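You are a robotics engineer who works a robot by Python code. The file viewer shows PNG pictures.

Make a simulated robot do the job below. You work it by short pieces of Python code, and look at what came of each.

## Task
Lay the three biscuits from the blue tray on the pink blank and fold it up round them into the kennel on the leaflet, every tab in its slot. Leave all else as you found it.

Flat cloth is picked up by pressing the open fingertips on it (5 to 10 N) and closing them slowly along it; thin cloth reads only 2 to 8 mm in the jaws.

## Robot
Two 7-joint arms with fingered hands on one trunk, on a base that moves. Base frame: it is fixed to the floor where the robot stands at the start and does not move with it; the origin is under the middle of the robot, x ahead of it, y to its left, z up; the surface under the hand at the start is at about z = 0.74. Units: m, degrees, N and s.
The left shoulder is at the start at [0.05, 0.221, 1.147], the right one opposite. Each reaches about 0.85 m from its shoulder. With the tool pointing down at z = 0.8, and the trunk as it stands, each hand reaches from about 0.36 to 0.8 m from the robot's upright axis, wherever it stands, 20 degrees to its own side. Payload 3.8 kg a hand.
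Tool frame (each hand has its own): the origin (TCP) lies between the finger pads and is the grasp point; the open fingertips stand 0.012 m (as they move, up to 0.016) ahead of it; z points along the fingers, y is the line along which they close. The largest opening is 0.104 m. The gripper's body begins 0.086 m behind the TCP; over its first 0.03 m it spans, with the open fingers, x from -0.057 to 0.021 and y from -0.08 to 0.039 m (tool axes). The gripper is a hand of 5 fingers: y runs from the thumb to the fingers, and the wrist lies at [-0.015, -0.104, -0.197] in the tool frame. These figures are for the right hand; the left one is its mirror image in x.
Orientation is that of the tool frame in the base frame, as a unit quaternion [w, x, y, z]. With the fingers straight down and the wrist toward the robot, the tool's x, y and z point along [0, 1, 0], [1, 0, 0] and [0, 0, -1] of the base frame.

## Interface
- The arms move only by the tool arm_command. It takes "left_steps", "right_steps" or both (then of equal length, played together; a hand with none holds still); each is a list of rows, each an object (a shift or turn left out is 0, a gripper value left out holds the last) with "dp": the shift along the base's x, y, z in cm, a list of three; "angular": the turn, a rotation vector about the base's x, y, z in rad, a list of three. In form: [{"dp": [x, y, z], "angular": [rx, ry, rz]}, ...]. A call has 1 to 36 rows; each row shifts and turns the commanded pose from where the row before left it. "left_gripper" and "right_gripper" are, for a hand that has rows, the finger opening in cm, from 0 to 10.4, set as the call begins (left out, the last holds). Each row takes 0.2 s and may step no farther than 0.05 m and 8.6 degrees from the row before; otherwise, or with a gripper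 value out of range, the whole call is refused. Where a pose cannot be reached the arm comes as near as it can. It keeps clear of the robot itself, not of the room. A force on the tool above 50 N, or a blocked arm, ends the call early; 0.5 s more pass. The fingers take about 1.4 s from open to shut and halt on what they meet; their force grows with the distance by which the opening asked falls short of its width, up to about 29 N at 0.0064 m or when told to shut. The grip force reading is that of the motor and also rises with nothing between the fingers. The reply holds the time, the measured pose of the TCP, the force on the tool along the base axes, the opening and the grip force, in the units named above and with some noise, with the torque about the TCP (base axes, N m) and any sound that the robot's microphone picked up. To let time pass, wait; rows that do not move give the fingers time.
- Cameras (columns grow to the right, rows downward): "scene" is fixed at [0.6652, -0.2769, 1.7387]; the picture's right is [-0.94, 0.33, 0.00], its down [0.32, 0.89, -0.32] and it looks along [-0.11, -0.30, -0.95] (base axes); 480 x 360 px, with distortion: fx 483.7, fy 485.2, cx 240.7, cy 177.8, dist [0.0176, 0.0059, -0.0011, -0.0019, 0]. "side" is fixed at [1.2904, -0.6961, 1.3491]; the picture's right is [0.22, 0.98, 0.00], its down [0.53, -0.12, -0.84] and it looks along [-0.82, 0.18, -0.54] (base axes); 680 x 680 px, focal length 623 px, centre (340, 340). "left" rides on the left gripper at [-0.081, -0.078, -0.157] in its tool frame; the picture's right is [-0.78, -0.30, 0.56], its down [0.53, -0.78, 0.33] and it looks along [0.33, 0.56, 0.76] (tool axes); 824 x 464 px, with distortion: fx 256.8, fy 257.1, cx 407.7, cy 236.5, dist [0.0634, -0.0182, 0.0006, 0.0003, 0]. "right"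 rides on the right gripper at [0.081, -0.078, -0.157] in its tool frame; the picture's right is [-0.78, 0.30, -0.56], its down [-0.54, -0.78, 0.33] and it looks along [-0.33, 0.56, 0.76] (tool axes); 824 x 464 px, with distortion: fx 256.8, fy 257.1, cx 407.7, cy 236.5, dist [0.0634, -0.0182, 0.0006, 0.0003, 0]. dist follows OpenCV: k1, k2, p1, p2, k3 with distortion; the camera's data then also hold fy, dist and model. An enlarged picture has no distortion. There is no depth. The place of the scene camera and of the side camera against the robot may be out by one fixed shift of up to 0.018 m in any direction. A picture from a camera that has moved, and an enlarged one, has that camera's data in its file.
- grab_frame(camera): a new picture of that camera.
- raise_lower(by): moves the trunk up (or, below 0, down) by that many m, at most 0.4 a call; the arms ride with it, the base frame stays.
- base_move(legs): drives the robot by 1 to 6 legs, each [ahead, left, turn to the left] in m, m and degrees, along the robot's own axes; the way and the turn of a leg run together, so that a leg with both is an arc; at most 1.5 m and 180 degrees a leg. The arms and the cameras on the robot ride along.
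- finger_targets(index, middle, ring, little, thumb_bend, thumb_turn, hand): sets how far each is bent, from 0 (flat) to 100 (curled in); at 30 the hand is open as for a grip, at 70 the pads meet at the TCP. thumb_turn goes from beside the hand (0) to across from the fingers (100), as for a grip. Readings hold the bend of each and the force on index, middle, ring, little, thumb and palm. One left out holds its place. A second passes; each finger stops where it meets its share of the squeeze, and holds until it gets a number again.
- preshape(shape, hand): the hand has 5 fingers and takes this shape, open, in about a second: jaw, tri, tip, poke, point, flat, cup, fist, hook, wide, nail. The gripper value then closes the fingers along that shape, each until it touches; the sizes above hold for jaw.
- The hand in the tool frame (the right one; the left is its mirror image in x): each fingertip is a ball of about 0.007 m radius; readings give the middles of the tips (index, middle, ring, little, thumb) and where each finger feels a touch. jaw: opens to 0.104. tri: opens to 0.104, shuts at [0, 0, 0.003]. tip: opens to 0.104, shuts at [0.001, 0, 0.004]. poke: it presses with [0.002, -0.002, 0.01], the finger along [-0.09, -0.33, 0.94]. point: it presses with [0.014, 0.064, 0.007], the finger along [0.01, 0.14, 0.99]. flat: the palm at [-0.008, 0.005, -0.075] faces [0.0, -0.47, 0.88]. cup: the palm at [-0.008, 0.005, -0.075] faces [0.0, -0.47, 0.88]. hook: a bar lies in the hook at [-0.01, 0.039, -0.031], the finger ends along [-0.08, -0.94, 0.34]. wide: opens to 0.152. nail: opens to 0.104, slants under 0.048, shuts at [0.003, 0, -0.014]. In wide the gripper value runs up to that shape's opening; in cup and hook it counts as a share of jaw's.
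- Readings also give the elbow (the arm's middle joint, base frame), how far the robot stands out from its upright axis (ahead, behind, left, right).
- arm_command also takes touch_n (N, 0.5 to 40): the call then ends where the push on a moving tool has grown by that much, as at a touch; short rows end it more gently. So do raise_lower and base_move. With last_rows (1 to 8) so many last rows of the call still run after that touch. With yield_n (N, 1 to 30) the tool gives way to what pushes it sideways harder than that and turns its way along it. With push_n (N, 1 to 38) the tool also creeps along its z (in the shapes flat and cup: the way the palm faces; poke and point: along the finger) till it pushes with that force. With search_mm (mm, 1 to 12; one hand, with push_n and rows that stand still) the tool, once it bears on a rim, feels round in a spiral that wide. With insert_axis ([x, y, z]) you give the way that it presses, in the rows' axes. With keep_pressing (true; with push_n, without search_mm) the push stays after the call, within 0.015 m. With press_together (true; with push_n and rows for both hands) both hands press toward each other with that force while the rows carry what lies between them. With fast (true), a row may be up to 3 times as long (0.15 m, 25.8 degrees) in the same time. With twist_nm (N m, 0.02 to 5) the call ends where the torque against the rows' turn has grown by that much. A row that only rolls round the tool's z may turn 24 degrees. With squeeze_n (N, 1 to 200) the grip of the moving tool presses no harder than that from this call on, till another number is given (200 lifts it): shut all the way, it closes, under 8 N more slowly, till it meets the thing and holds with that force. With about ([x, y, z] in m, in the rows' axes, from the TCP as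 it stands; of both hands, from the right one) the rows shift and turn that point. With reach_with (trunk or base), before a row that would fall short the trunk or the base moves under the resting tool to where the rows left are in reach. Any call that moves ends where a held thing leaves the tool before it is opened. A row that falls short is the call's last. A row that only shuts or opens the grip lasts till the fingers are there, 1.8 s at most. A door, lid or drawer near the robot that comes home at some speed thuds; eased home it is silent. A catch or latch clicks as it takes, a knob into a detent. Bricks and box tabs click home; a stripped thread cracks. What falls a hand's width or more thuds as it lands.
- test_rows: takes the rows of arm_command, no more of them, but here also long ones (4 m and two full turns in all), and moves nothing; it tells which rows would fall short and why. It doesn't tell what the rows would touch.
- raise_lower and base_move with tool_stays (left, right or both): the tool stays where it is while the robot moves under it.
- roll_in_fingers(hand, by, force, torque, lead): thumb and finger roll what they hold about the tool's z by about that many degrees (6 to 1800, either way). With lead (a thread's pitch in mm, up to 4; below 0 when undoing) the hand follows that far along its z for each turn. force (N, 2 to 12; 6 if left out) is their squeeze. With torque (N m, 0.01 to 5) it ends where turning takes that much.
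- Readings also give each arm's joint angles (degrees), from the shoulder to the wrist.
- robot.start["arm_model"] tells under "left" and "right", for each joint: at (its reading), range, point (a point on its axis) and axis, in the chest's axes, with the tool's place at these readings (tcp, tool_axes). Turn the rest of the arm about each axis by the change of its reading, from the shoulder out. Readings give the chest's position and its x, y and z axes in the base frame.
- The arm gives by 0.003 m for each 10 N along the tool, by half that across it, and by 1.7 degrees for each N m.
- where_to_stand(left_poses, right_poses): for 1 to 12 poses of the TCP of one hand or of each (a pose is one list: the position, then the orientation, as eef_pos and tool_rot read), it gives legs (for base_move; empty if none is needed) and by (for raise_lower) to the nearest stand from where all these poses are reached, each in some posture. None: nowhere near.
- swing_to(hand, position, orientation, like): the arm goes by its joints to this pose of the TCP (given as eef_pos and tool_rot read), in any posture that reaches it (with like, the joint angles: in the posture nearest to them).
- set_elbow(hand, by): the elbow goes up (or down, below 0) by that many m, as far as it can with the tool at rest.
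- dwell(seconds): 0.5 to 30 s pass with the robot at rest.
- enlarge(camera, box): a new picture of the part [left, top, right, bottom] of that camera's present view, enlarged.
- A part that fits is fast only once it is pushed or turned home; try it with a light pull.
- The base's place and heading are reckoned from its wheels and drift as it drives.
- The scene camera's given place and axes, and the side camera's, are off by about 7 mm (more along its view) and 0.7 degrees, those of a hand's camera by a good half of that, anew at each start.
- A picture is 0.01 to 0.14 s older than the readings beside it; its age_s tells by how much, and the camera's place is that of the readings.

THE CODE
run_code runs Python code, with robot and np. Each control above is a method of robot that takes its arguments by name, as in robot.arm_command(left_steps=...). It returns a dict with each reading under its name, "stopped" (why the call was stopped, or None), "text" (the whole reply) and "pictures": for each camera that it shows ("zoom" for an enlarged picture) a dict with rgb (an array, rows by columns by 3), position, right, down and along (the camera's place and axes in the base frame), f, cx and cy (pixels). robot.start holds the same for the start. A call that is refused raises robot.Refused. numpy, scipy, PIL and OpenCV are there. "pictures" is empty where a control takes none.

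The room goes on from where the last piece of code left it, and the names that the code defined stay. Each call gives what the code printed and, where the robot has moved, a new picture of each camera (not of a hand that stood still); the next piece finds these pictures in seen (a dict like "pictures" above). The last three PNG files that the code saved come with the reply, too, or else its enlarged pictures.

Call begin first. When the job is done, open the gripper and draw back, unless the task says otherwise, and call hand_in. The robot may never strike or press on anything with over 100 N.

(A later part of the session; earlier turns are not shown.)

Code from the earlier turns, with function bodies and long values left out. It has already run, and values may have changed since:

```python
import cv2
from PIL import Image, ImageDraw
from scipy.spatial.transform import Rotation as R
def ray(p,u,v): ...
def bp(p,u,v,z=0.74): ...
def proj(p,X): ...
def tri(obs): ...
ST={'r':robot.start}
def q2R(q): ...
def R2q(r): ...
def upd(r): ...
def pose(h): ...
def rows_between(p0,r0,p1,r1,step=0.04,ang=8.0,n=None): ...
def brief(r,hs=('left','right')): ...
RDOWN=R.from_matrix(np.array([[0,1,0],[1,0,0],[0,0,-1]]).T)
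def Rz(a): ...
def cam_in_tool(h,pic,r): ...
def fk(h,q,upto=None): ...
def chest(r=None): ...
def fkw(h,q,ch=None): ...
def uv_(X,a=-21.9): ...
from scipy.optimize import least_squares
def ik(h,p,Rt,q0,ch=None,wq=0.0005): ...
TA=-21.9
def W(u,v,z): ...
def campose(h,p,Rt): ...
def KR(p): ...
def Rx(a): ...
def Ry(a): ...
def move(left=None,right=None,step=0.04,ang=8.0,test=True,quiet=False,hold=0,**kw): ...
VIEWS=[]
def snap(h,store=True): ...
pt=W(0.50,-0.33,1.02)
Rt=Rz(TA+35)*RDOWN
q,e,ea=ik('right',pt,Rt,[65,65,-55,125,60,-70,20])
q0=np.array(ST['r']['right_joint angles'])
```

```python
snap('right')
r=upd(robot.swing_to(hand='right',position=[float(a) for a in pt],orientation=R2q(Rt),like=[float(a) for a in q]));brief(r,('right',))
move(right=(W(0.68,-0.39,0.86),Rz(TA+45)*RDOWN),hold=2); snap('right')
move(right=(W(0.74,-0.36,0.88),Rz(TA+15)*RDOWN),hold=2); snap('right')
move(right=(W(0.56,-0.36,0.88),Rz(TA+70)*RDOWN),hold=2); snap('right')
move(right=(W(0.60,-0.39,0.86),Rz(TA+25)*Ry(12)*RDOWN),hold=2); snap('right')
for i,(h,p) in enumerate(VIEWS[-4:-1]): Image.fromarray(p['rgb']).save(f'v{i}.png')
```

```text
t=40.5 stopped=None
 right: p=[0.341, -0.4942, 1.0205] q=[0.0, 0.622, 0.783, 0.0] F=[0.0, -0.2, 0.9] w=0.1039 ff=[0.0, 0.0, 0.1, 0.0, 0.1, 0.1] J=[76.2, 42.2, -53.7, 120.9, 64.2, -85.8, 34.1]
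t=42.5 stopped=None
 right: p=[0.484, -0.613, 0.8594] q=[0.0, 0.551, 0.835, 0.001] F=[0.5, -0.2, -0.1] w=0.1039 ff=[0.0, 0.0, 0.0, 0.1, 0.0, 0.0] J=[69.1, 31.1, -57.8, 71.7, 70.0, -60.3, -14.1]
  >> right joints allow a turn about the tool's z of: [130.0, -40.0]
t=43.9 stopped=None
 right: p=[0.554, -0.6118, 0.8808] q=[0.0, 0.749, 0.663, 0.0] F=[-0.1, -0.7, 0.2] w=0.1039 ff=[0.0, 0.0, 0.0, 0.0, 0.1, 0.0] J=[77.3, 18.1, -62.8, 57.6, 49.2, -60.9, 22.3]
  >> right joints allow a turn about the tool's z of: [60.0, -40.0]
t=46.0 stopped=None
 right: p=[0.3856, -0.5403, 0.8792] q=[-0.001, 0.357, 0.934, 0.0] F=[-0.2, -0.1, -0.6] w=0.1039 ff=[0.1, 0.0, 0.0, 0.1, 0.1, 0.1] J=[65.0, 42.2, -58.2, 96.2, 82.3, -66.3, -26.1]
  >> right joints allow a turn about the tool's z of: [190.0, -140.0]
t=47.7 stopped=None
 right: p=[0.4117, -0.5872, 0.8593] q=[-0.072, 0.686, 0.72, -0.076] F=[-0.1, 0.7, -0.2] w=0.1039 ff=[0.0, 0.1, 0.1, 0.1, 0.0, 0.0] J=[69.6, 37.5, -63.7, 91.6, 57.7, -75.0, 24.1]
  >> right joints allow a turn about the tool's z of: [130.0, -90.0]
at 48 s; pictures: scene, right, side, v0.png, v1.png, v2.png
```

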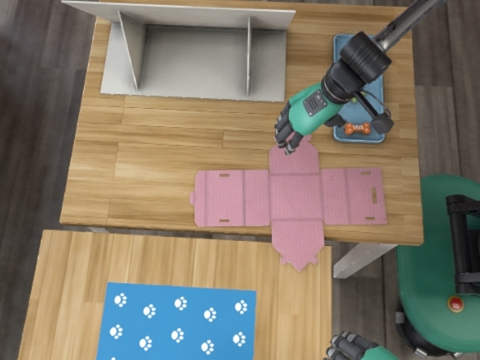

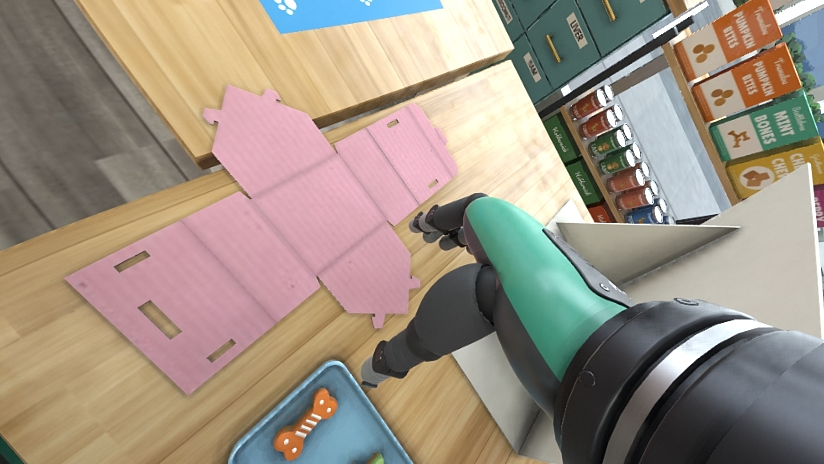

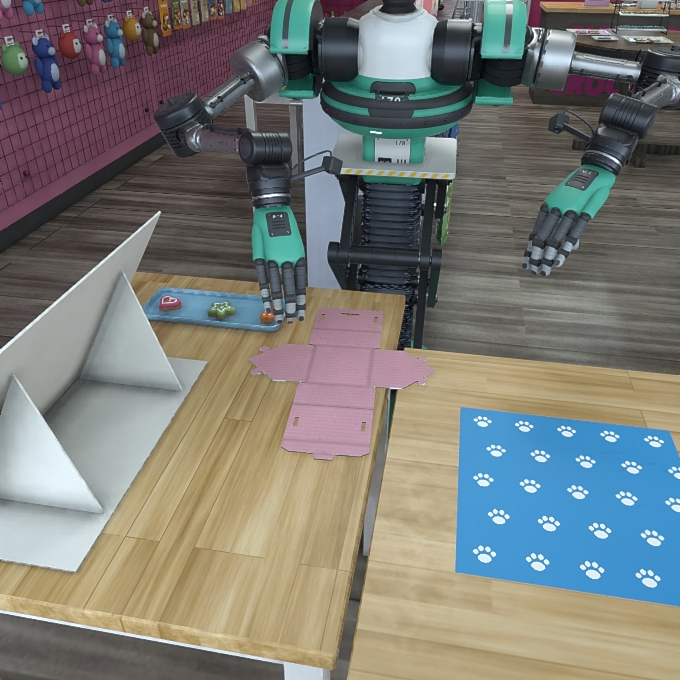

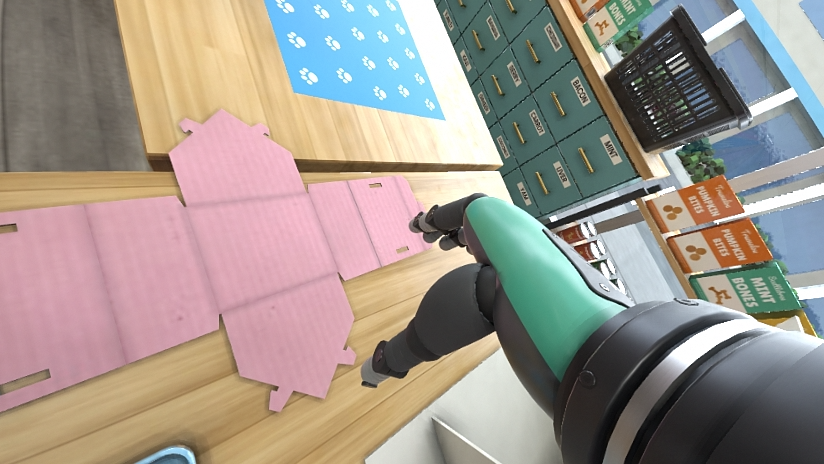

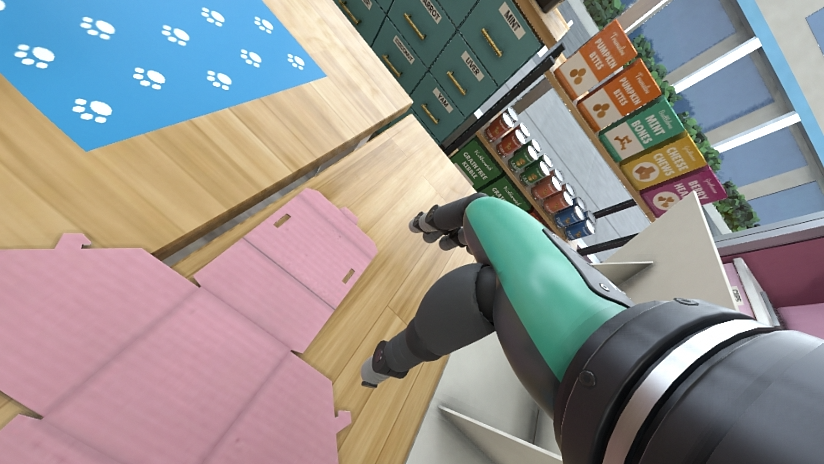

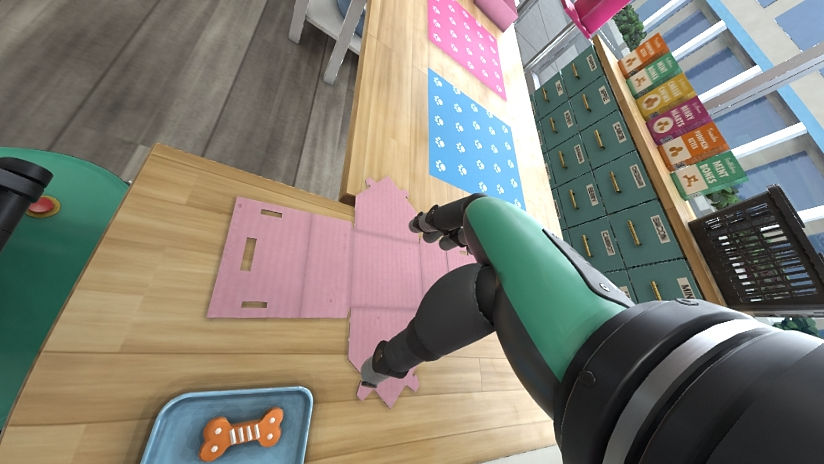

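```python
def rect(p,O,ex,ey,xr,yr,res=0.0005):
    xs=np.arange(xr[0],xr[1],res);ys=np.arange(yr[1],yr[0],-res)
    X,Y=np.meshgrid(xs,ys);Pw=np.array(O)+X.reshape(-1,1)*np.array(ex)+Y.reshape(-1,1)*np.array(ey)
    uv=projn(p,Pw).reshape(len(ys),len(xs),2).astype(np.float32)
    return cv2.remap(p['rgb'],uv[...,0],uv[...,1],cv2.INTER_CUBIC)
def projn(p,X):
    X=np.atleast_2d(np.array(X,float))-np.array(p['position'])
    z=X@np.array(p['along']);zz=np.maximum(z,1e-4);x=X@np.array(p['right'])/zz;y=X@np.array(p['down'])/zz
    k1,k2,p1,p2,k3=p.get('dist',np.zeros(5));r2=x*x+y*y;r2c=np.minimum(r2,4.0);f=1+k1*r2c+k2*r2c**2
    xd=x*f+2*p1*x*y+p2*(r2+2*x*x);yd=y*f+p1*(r2+2*y*y)+2*p2*x*y
    return np.stack([p['f']*xd+p['cx'],p.get('fy',p['f'])*yd+p['cy']],1)
def pink(rgb):
    f=rgb.astype(np.float32)+1
    return (f[...,0]+f[...,2]-2*f[...,1])/(f.sum(2))
O=np.array([0.455,-0.515,0.742]);ex=Rz(-18.6).apply([1,0,0]);ey=Rz(-18.6).apply([0,1,0])
ims=[rect(p,O,ex,ey,(-0.22,0.26),(-0.19,0.19),0.001) for h,p in VIEWS]
print(len(ims),[h for h,p in VIEWS])
ov=np.zeros((760,960,3),np.uint8)+255
for (h,p) in VIEWS:
    im=rect(p,O,ex,ey,(-0.22,0.26),(-0.19,0.19),0.0005)
    m=(cv2.GaussianBlur(pink(im),(0,0),1)>0.05).astype(np.uint8)
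    cs,_=cv2.findContours(m,cv2.RETR_LIST,cv2.CHAIN_APPROX_NONE)
    cv2.drawContours(ov,[c for c in cs if len(c)>40],-1,(255,0,0) if h=='left' else (0,0,255),1)
Image.fromarray(ov).save('ov.png')
Image.fromarray(rect(VIEWS[-1][1],O,ex,ey,(-0.22,0.26),(-0.19,0.19),0.0004)).save('rect.png')
```

```text
13 ['left', 'right', 'left', 'left', 'left', 'left', 'left', 'right', 'right', 'right', 'right', 'right', 'right']
at 48 s; pictures: ov.png, rect.png
```

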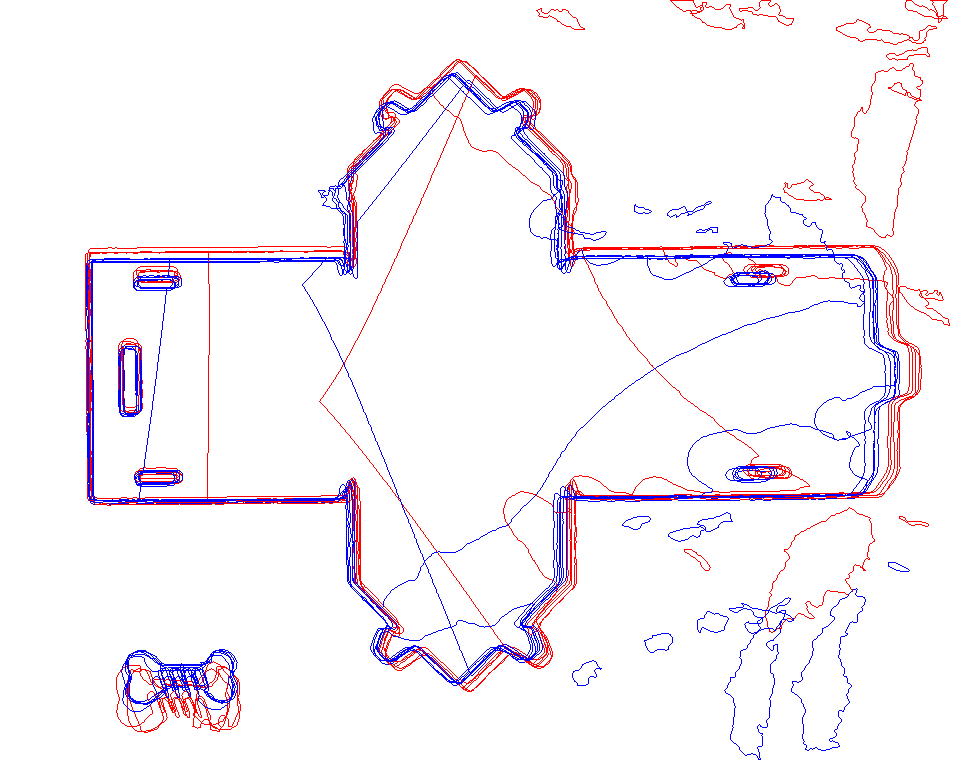

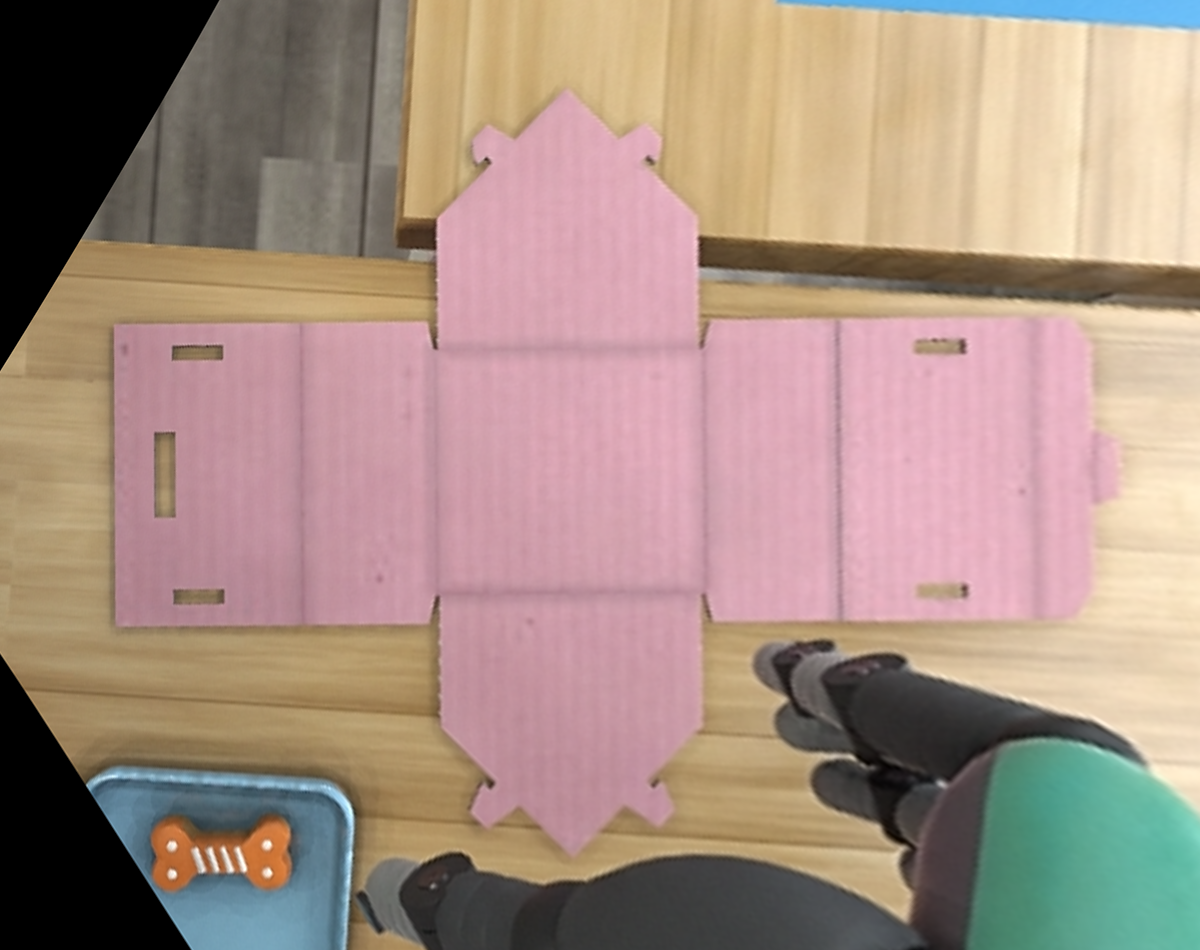

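```python
res=0.0004;xr=(-0.22,0.26);yr=(-0.19,0.19)
feat=[(115,325),(116,626),(197,352),(198,597),(164,475),(435,340),(437,603),(703,335),(705,600),(567,95),(572,850),(488,143),(646,143),(488,805),(655,803),(940,346),(942,591),(1080,330),(1085,608),(1105,467),(441,725),(703,722)]
def featimg(im):
    f=im.astype(np.float32)+1
    g=(f[...,2]-f[...,1])/f.sum(2)
    return np.clip(g,-0.06,0.02)
RI=[featimg(rect(p,O,ex,ey,xr,yr,res)) for h,p in VIEWS]
ref=RI[-1];OBS=[]
for j,(a,b) in enumerate(feat):
    hw=50 if j==4 else 36
    t=ref[b-hw:b+hw+1,a-hw:a+hw+1]
    for i,im in enumerate(RI):
        s=36;y0=max(0,b-hw-s);x0=max(0,a-hw-s)
        c=cv2.matchTemplate(im[y0:b+hw+s+1,x0:a+hw+s+1],t,cv2.TM_CCOEFF_NORMED)
        _,mx,_,(u,v)=cv2.minMaxLoc(c)
        if mx>0.88 and 0<u<c.shape[1]-1 and 0<v<c.shape[0]-1:
            du=0.5*(c[v,u-1]-c[v,u+1])/(c[v,u-1]-2*c[v,u]+c[v,u+1]);dv=0.5*(c[v-1,u]-c[v+1,u])/(c[v-1,u]-2*c[v,u]+c[v+1,u])
            X=O+ex*(xr[0]+(x0+u+du+hw)*res)+ey*(yr[1]-(y0+v+dv+hw)*res)
            OBS.append((i,j,projn(VIEWS[i][1],X)[0]))
print(len(OBS),np.bincount([o[0] for o in OBS]))
# SIFT pairs for the background
sift=cv2.SIFT_create(3000);KP=[]
for h,p in VIEWS:
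    m=np.full((464,824),255,np.uint8)
    poly=np.array([[400,200],[480,180],[650,290],[824,310],[824,464],[500,464],[480,350],[350,400],[350,350],[440,260]])
    if h=='left': poly[:,0]=816-poly[:,0]; poly[poly[:,0]<0,0]=0
    cv2.fillPoly(m,[poly],0)
    KP.append(sift.detectAndCompute(cv2.cvtColor(p['rgb'],cv2.COLOR_RGB2GRAY),m))
def nrm(p,uv):
    K=np.array([[p['f'],0,p['cx']],[0,p.get('fy',p['f']),p['cy']],[0,0,1]])
    x=cv2.undistortPointsIter(np.array(uv,float).reshape(-1,1,2),K,np.array(p.get('dist',np.zeros(5)),float),None,None,(3,50,1e-9))[:,0]
    d=np.c_[x,np.ones(len(x))];return d/np.linalg.norm(d,axis=1)[:,None]
def Mof(p): return np.stack([p['right'],p['down'],p['along']],1)
PAIRS=[];bf=cv2.BFMatcher()
for i in range(len(VIEWS)):
    for j in range(i):
        ms=[a for a,b in bf.knnMatch(KP[i][1],KP[j][1],k=2) if a.distance<0.6*b.distance]
        if len(ms)<8: continue
        a=nrm(VIEWS[i][1],[KP[i][0][m.queryIdx].pt for m in ms]);b=nrm(VIEWS[j][1],[KP[j][0][m.trainIdx].pt for m in ms])
        t=VIEWS[i][1]['position']-VIEWS[j][1]['position'];A=a@Mof(VIEWS[i][1]).T;B=b@Mof(VIEWS[j][1]).T
        n=np.cross(t,A);n/=np.linalg.norm(n,axis=1)[:,None];e=(n*B).sum(1);k=np.abs(e)<0.04
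        if k.sum()>5: PAIRS.append((i,j,a[k][:40],b[k][:40]))
print(len(PAIRS),sum(len(x[2]) for x in PAIRS))
def corr(p,x):
    M=Mof(p);d=dict(p);d['position']=np.array(p['position'])+M@x[:3];M2=M@R.from_rotvec(x[3:]).as_matrix()
    d.update(right=M2[:,0],down=M2[:,1],along=M2[:,2]);return d
nv=len(VIEWS);X0=np.array([O+ex*(xr[0]+a*res)+ey*(yr[1]-b*res) for a,b in feat])
def unpack(x): return {'left':x[:6],'right':x[6:12]},x[12:12+6*nv].reshape(nv,6),x[12+6*nv:].reshape(-1,3)
def fres(x):
    C,V,X=unpack(x);ps=[corr(p,C[h]+V[i]) for i,(h,p) in enumerate(VIEWS)];out=[]
    for i in range(nv):
        oo=[o for o in OBS if o[0]==i]
        if oo: out.append(((projn(ps[i],X[[o[1] for o in oo]])-np.array([o[2] for o in oo]))/0.5).ravel())
    for i,j,a,b in PAIRS:
        t=ps[i]['position']-ps[j]['position'];A=a@Mof(ps[i]).T;B=b@Mof(ps[j]).T
        n=np.cross(t,A);n/=np.linalg.norm(n,axis=1)[:,None];out.append((n*B).sum(1)*257/1.0)
    out+=[(V/np.array([3e-4]*3+[1.2e-3]*3)).ravel(),x[:12]/np.array(([0.004]*3+[0.008]*3)*2)]
    return np.concatenate(out)
s=least_squares(fres,np.r_[np.zeros(12+6*nv),X0.ravel()],loss='soft_l1',x_scale=1e-3,max_nfev=30)
C,V,X=unpack(s.x);print(C,np.abs(V).max(0),np.sqrt(np.median(s.fun**2)))
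print(np.c_[(X-O)@ex,(X-O)@ey,X[:,2]])
```

```text
232 [22 21 17 10 13 20 22 22 20 17 11 15 22]
66 1696
{'left': array([-0.0024,  0.0007, -0.001 ,  0.0007,  0.0073,  0.007 ]), 'right': array([ 0.0043, -0.0031, -0.0072, -0.0009, -0.0052,  0.005 ])} [0.0048 0.0026 0.0087 0.0029 0.0033 0.0026] 0.27794143310493236
[[-0.1777  0.0658  0.7428]
 [-0.1771 -0.0583  0.7446]
 [-0.1438  0.0543  0.7425]
 [-0.1436 -0.0467  0.7439]
 [-0.1575  0.0035  0.7434]
 [-0.0456  0.0589  0.7417]
 [-0.0457 -0.0496  0.7437]
 [ 0.065   0.0606  0.7413]
 [ 0.0644 -0.0491  0.743 ]
 [ 0.0096  0.1603  0.7413]
 [ 0.0088 -0.1507  0.7441]
 [-0.0233  0.1404  0.7416]
 [ 0.0419  0.1399  0.7416]
 [-0.0253 -0.1323  0.7438]
 [ 0.0433 -0.1318  0.7434]
 [ 0.1621  0.0553  0.7415]
 [ 0.1619 -0.0456  0.7422]
 [ 0.2194  0.0615  0.7416]
 [ 0.22   -0.0527  0.7428]
 [ 0.2289  0.0052  0.7423]
 [-0.0443 -0.0996  0.7437]
 [ 0.0631 -0.0988  0.7434]]
at 48 s; pictures: none, as the robot has not moved
```

```python
print(s.status,s.nfev,s.cost)
for i,(h,p) in enumerate(VIEWS): print(i,h,V[i]*1000,p.get('age_s'))
```

```text
2 20 1555.0657313163651
0 left [ 0.2526  0.3733  0.156  -1.198   0.1781  0.2723] 0.04
1 right [-0.5351  1.8311  0.7938 -0.2375  0.83   -0.9153] 0.048
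2 left [-0.1162 -0.141  -0.3397  2.5068  0.3731  0.1279] 0.02
3 left [ 0.1856  0.1614  0.0112 -1.168   0.1812  0.2203] 0.025
4 left [-4.7942 -2.5724 -8.7061 -0.5579  3.307   0.3623] 0.018
5 left [-0.033  -0.1671  0.134   1.0892 -1.7252 -0.6181] 0.024
6 left [ 0.0809  0.2671  0.4373  0.3283 -0.9255 -0.2971] 0.049
7 right [ 0.2044 -0.4394 -0.0234 -0.2237  0.6876  0.43  ] 0.046
8 right [ 0.0231 -0.0271 -0.686   0.7975  1.5519  0.4178] 0.034
9 right [ 0.3309 -0.0216  0.8741 -2.2582 -0.7403 -0.5803] 0.024
10 right [-0.1211 -0.1131 -0.1551  1.3697  0.1948 -0.159 ] 0.029
11 right [-0.2793  0.2036  0.1641  2.0457 -1.3747  2.6401] 0.036
12 right [ 0.2263 -0.0788 -1.2715 -2.9281 -1.7266 -0.4112] 0.042
at 48 s; pictures: none, as the robot has not moved
```

```python
def rob(e): return np.sign(e)*np.sqrt(np.log1p(e*e))
def fres(x,raw=False):
    C,V,X=unpack(x);ps=[corr(p,C[h]+V[i]) for i,(h,p) in enumerate(VIEWS)];out=[]
    for i in range(nv):
        oo=[o for o in OBS if o[0]==i]
        e=projn(ps[i],X[[o[1] for o in oo]])-np.array([o[2] for o in oo])
        if raw: print(i,np.round(np.sqrt((e**2).sum(1)),1))
        out.append(rob(e.ravel()/0.6))
    for i,j,a,b in PAIRS:
        t=ps[i]['position']-ps[j]['position'];A=a@Mof(ps[i]).T;B=b@Mof(ps[j]).T
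        n=np.cross(t,A);n/=np.linalg.norm(n,axis=1)[:,None];out.append(rob((n*B).sum(1)*257/1.0)*0.7)
    out+=[(V/np.array([3e-4]*3+[1.2e-3]*3)).ravel(),x[:12]/np.array(([0.004]*3+[0.008]*3)*2)]
    return np.concatenate(out)
x0=s.x.copy();x0[12:12+6*nv]=0
s2=least_squares(fres,x0,x_scale=1e-3,max_nfev=40)
C,V,X=unpack(s2.x);print(C,s2.cost);print(V*1000);fres(s2.x,True)
print(np.c_[(X-O)@ex,(X-O)@ey,X[:,2]])
```

```text
{'left': array([-0.0005,  0.    ,  0.0012,  0.0014,  0.0019,  0.008 ]), 'right': array([ 0.0043, -0.003 , -0.0058,  0.    , -0.0029,  0.0055])} 336.8340735117205
[[ 0.2599  0.2229  0.1551 -1.1343  0.9813  0.7551]
 [-0.1051  0.3365  0.1284 -2.2976 -0.2457 -1.5342]
 [-0.1363 -0.051  -0.1668  0.9611  0.1632  0.5227]
 [ 0.3333  0.2177 -0.2887 -0.6653  0.8162  0.3114]
 [ 0.2029 -0.2866 -0.102   1.4066  0.2495 -0.2348]
 [-0.6012 -0.096   0.1258  0.2303 -1.6948 -0.6487]
 [-0.0615 -0.0067  0.2836 -0.7666 -0.4737 -0.5256]
 [ 0.3968 -0.2899 -0.1145  0.5315  0.8133  0.9665]
 [ 0.0179  0.0142 -0.251   1.2137  0.9773  0.2249]
 [ 0.2242  0.1731  0.7068 -1.0385  0.3623 -0.7633]
 [-0.1171 -0.3232 -0.2538  1.8679 -0.4499  0.3926]
 [-0.107   0.0658 -0.0836  0.3259  0.0888  0.2702]
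 [-0.2856  0.0067 -0.1649 -0.6024 -1.6124  0.5679]]
0 [0.1 0.3 0.1 0.1 0.2 0.2 0.3 0.4 0.3 0.3 0.3 0.2 0.3 0.2 0.3 0.3 0.2 0.8 0.4 0.4 0.  0.3]
1 [0.2 0.2 0.2 0.1 0.3 0.1 0.3 0.1 0.3 0.1 0.2 0.3 0.2 0.1 0.1 0.1 0.1 0.1 0.2 0.3 0.1]
2 [0.2 0.6 0.2 0.1 0.2 0.1 0.2 0.2 0.1 0.2 0.2 0.1 0.7 0.2 0.3 0.2 0.1]
3 [0.3 0.4 0.3 0.3 0.2 0.3 0.1 0.3 0.5 0.3]
4 [0.4 0.1 0.3 0.2 0.2 0.4 0.3 5.6 0.3 0.5 0.3 0.4 0.3]
5 [0.3 0.3 0.1 0.5 0.  0.3 0.2 0.1 0.3 0.3 0.1 0.4 0.3 0.1 0.2 0.4 0.3 0.2 0.1 0.3]
6 [0.1 0.4 0.3 0.2 0.4 0.1 0.4 0.5 0.1 0.3 0.1 0.2 0.2 0.1 0.3 0.1 0.1 0.9 0.3 0.3 0.2 0.1]
7 [0.7 0.  0.3 0.2 0.1 0.2 0.4 0.2 0.5 0.2 0.5 0.3 0.1 0.5 0.5 0.4 0.6 0.3 0.6 0.6 0.4 0.4]
8 [0.8 0.4 0.3 0.1 0.3 0.3 0.3 0.1 0.2 0.4 0.4 0.3 0.2 0.3 0.3 0.4 0.3 0.6 0.3 0.2]
9 [0.3 0.5 0.1 0.1 0.1 0.3 0.4 0.4 0.3 0.3 0.3 0.1 0.1 0.1 1.2 0.4 0.1]
10 [0.9 0.5 0.2 0.4 0.3 0.2 0.2 1.  0.4 0.3 0.3]
11 [0.5 0.2 0.  0.2 0.2 0.1 0.3 0.4 0.3 0.1 0.2 0.2 0.4 0.1 0.2]
12 [0.2 0.4 0.1 0.2 0.2 0.2 0.2 0.2 0.2 0.2 0.2 0.2 0.1 0.2 0.  0.2 0.  0.1 0.1 0.  0.2 0. ]
[[-0.1753  0.0656  0.7417]
 [-0.175  -0.058   0.7425]
 [-0.1416  0.0543  0.7417]
 [-0.1416 -0.0464  0.7424]
 [-0.1553  0.0038  0.742 ]
 [-0.0438  0.0588  0.7413]
 [-0.0438 -0.0494  0.7425]
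 [ 0.0665  0.0604  0.7411]
 [ 0.0661 -0.049   0.7421]
 [ 0.0109  0.1594  0.7417]
 [ 0.0108 -0.1507  0.7422]
 [-0.0217  0.1397  0.7417]
 [ 0.0434  0.1393  0.7416]
 [-0.0234 -0.1322  0.7418]
 [ 0.0452 -0.1317  0.7418]
 [ 0.1633  0.055   0.7415]
 [ 0.1633 -0.0456  0.7417]
 [ 0.2205  0.0612  0.7417]
 [ 0.2213 -0.0527  0.7423]
 [ 0.2302  0.005   0.7419]
 [-0.0424 -0.0994  0.7419]
 [ 0.0649 -0.0986  0.7421]]
at 48 s; pictures: none, as the robot has not moved
```

```python
CC={'left':C['left'].copy(),'right':C['right'].copy()}
def fix(h,p,base=None):
    # apply the mount correction; for a zoom give the plain picture's axes as base
    if h not in CC: return p
    Mb=Mof(base if base is not None else p);x=CC[h]
    Rw=Mb@R.from_rotvec(x[3:]).as_matrix()@Mb.T;M2=Rw@Mof(p)
    d=dict(p);d.update(position=np.array(p['position'])+Mb@x[:3],right=M2[:,0],down=M2[:,1],along=M2[:,2]);return d
def grab(h):
    p=robot.grab_frame(camera=h)['pictures'][h];return fix(h,p),p
def zoom_at(h,pts,pad=10,raw=None):
    if raw is None: _,raw=grab(h)
    uv=projn(fix(h,raw),pts);H,Wd=raw['rgb'].shape[:2]
    box=[int(max(0,uv[:,0].min()-pad)),int(max(0,uv[:,1].min()-pad)),int(min(Wd,uv[:,0].max()+pad)),int(min(H,uv[:,1].max()+pad))]
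    z=robot.enlarge(camera=h,box=box)['pictures']['zoom']
    return fix(h,z,raw)
BO=O+ex*0.0112+ey*0.0044;BO[2]=0.742;BA=-18.45
def B(x,y,z=0): return BO+Rz(BA).apply([x,y,z])
def toB(P): return Rz(-BA).apply(np.array(P)-BO)
def gridrect(p,xr,yr,res=0.0001,z=0,step=0.01,name=None):
    im=rect(p,B(0,0,z),Rz(BA).apply([1,0,0]),Rz(BA).apply([0,1,0]),xr,yr,res).copy();o=im.copy()
    for x in np.arange(np.ceil(xr[0]/step),np.floor(xr[1]/step)+1)*step:
        u=int(round((x-xr[0])/res));cv2.line(o,(u,0),(u,im.shape[0]),(0,0,0),1);cv2.putText(im,f'{x*1000:.0f}',(u+2,12),0,0.45,(0,0,0),1)
    for y in np.arange(np.ceil(yr[0]/step),np.floor(yr[1]/step)+1)*step:
        v=int(round((yr[1]-y)/res));cv2.line(o,(0,v),(im.shape[1],v),(0,0,0),1);cv2.putText(im,f'{y*1000:.0f}',(2,v-2),0,0.45,(0,0,0),1)
    im=(0.7*im+0.3*o).astype(np.uint8)
    if name: Image.fromarray(im).save(name)
    return im
def boxpts(xr,yr,z=0): return [B(x,y,z) for x in xr for y in yr]
_,raw=grab('right')
for n,xr_,yr_ in [('a.png',(-0.065,0.065),(-0.165,-0.04)),('b.png',(-0.195,-0.045),(-0.07,0.07)),('c.png',(0.045,0.23),(-0.07,0.07))]:
    zz=zoom_at('right',boxpts(xr_,yr_),0,raw);gridrect(zz,xr_,yr_,0.000125,name=n)
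```

```text
at 48 s; pictures: a.png, b.png, c.png
```

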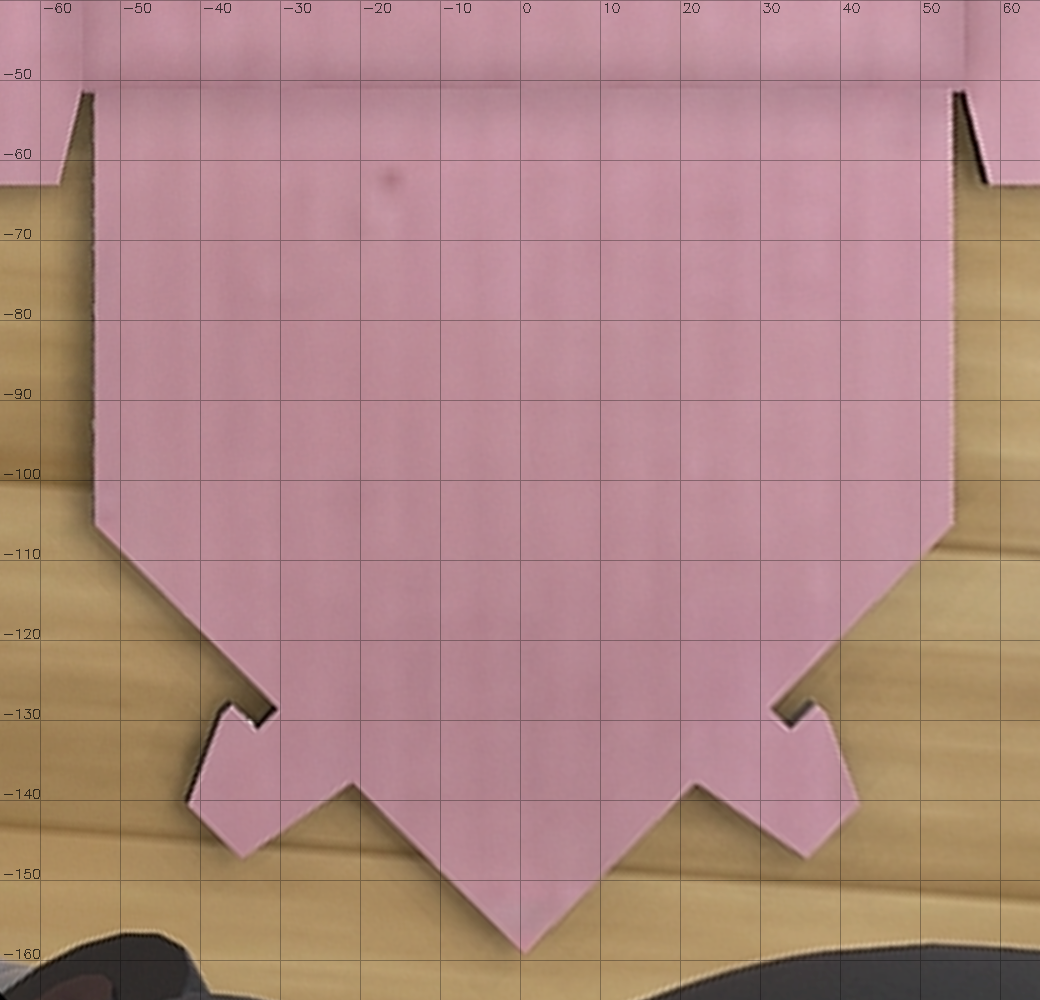

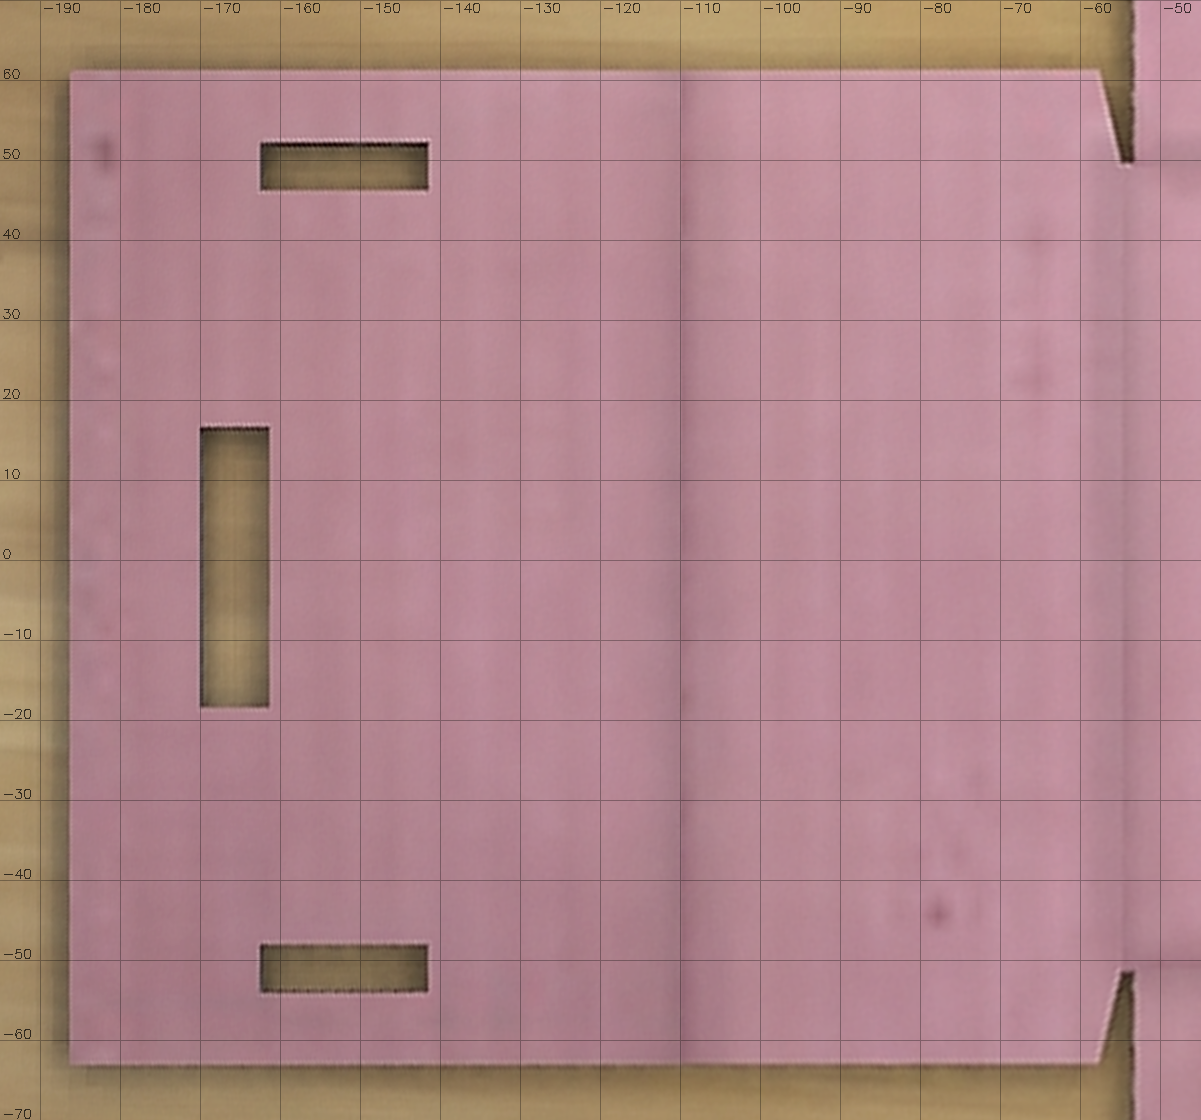

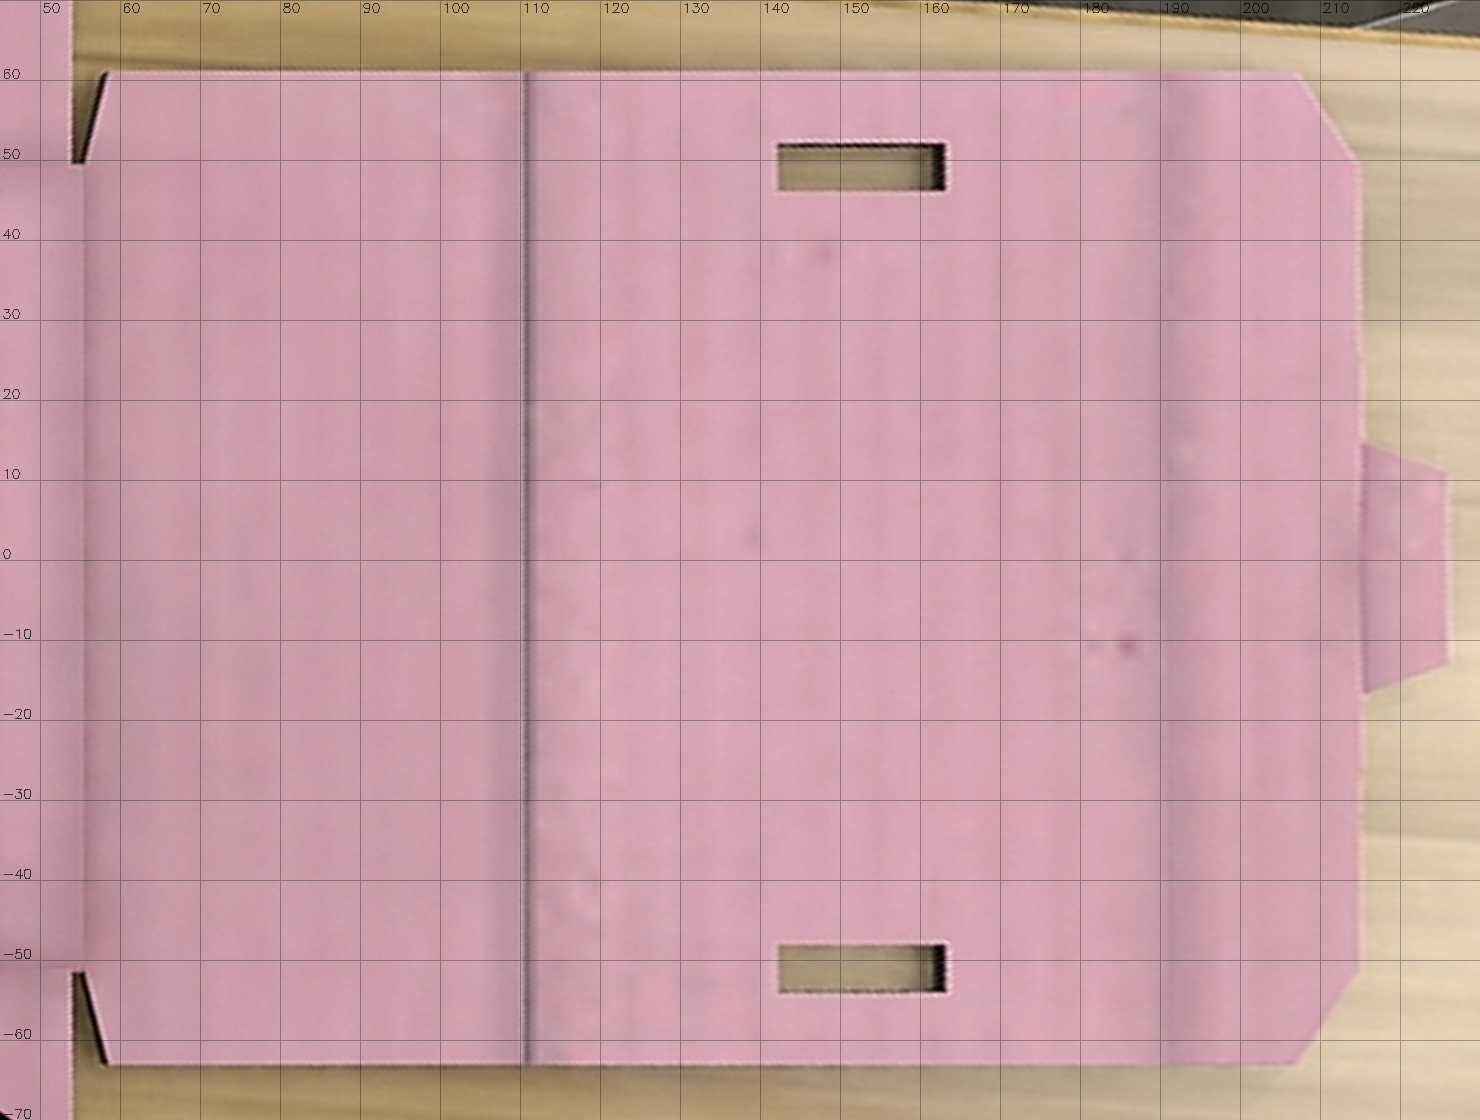

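```python
BO=B(0.0002,-0.0005)
FV=[fix(h,p) for h,p in VIEWS]
move(right=(W(0.55,-0.62,0.93),Rz(TA+10)*RDOWN),hold=2)
pr,raw=grab('right')
xr_,yr_=(-0.22,-0.06),(-0.44,-0.14)
zz=zoom_at('right',boxpts(xr_,yr_),0,raw);ZB1=zz
a=gridrect(zz,xr_,yr_,0.0003,z=0.012);b=gridrect(FV[4],xr_,yr_,0.0003,z=0.012);c=gridrect(FV[1],xr_,yr_,0.0003,z=0.012)
Image.fromarray(np.hstack([a,b,c])).save('a.png');Image.fromarray(zz['rgb']).save('b.png')
```

```text
t=49.7 stopped=None
 right: p=[0.2794, -0.7793, 0.9314] q=[0.003, 0.774, 0.633, -0.002] F=[0.0, 0.7, -1.0] w=0.1039 ff=[0.0, 0.1, 0.1, 0.0, 0.1, 0.0] J=[56.4, 82.4, -48.7, 113.0, 71.3, -57.1, 22.8]
  >> right joints allow a turn about the tool's z of: [160.0, -180.0]
at 50 s; pictures: scene, right, side, a.png, b.png
```

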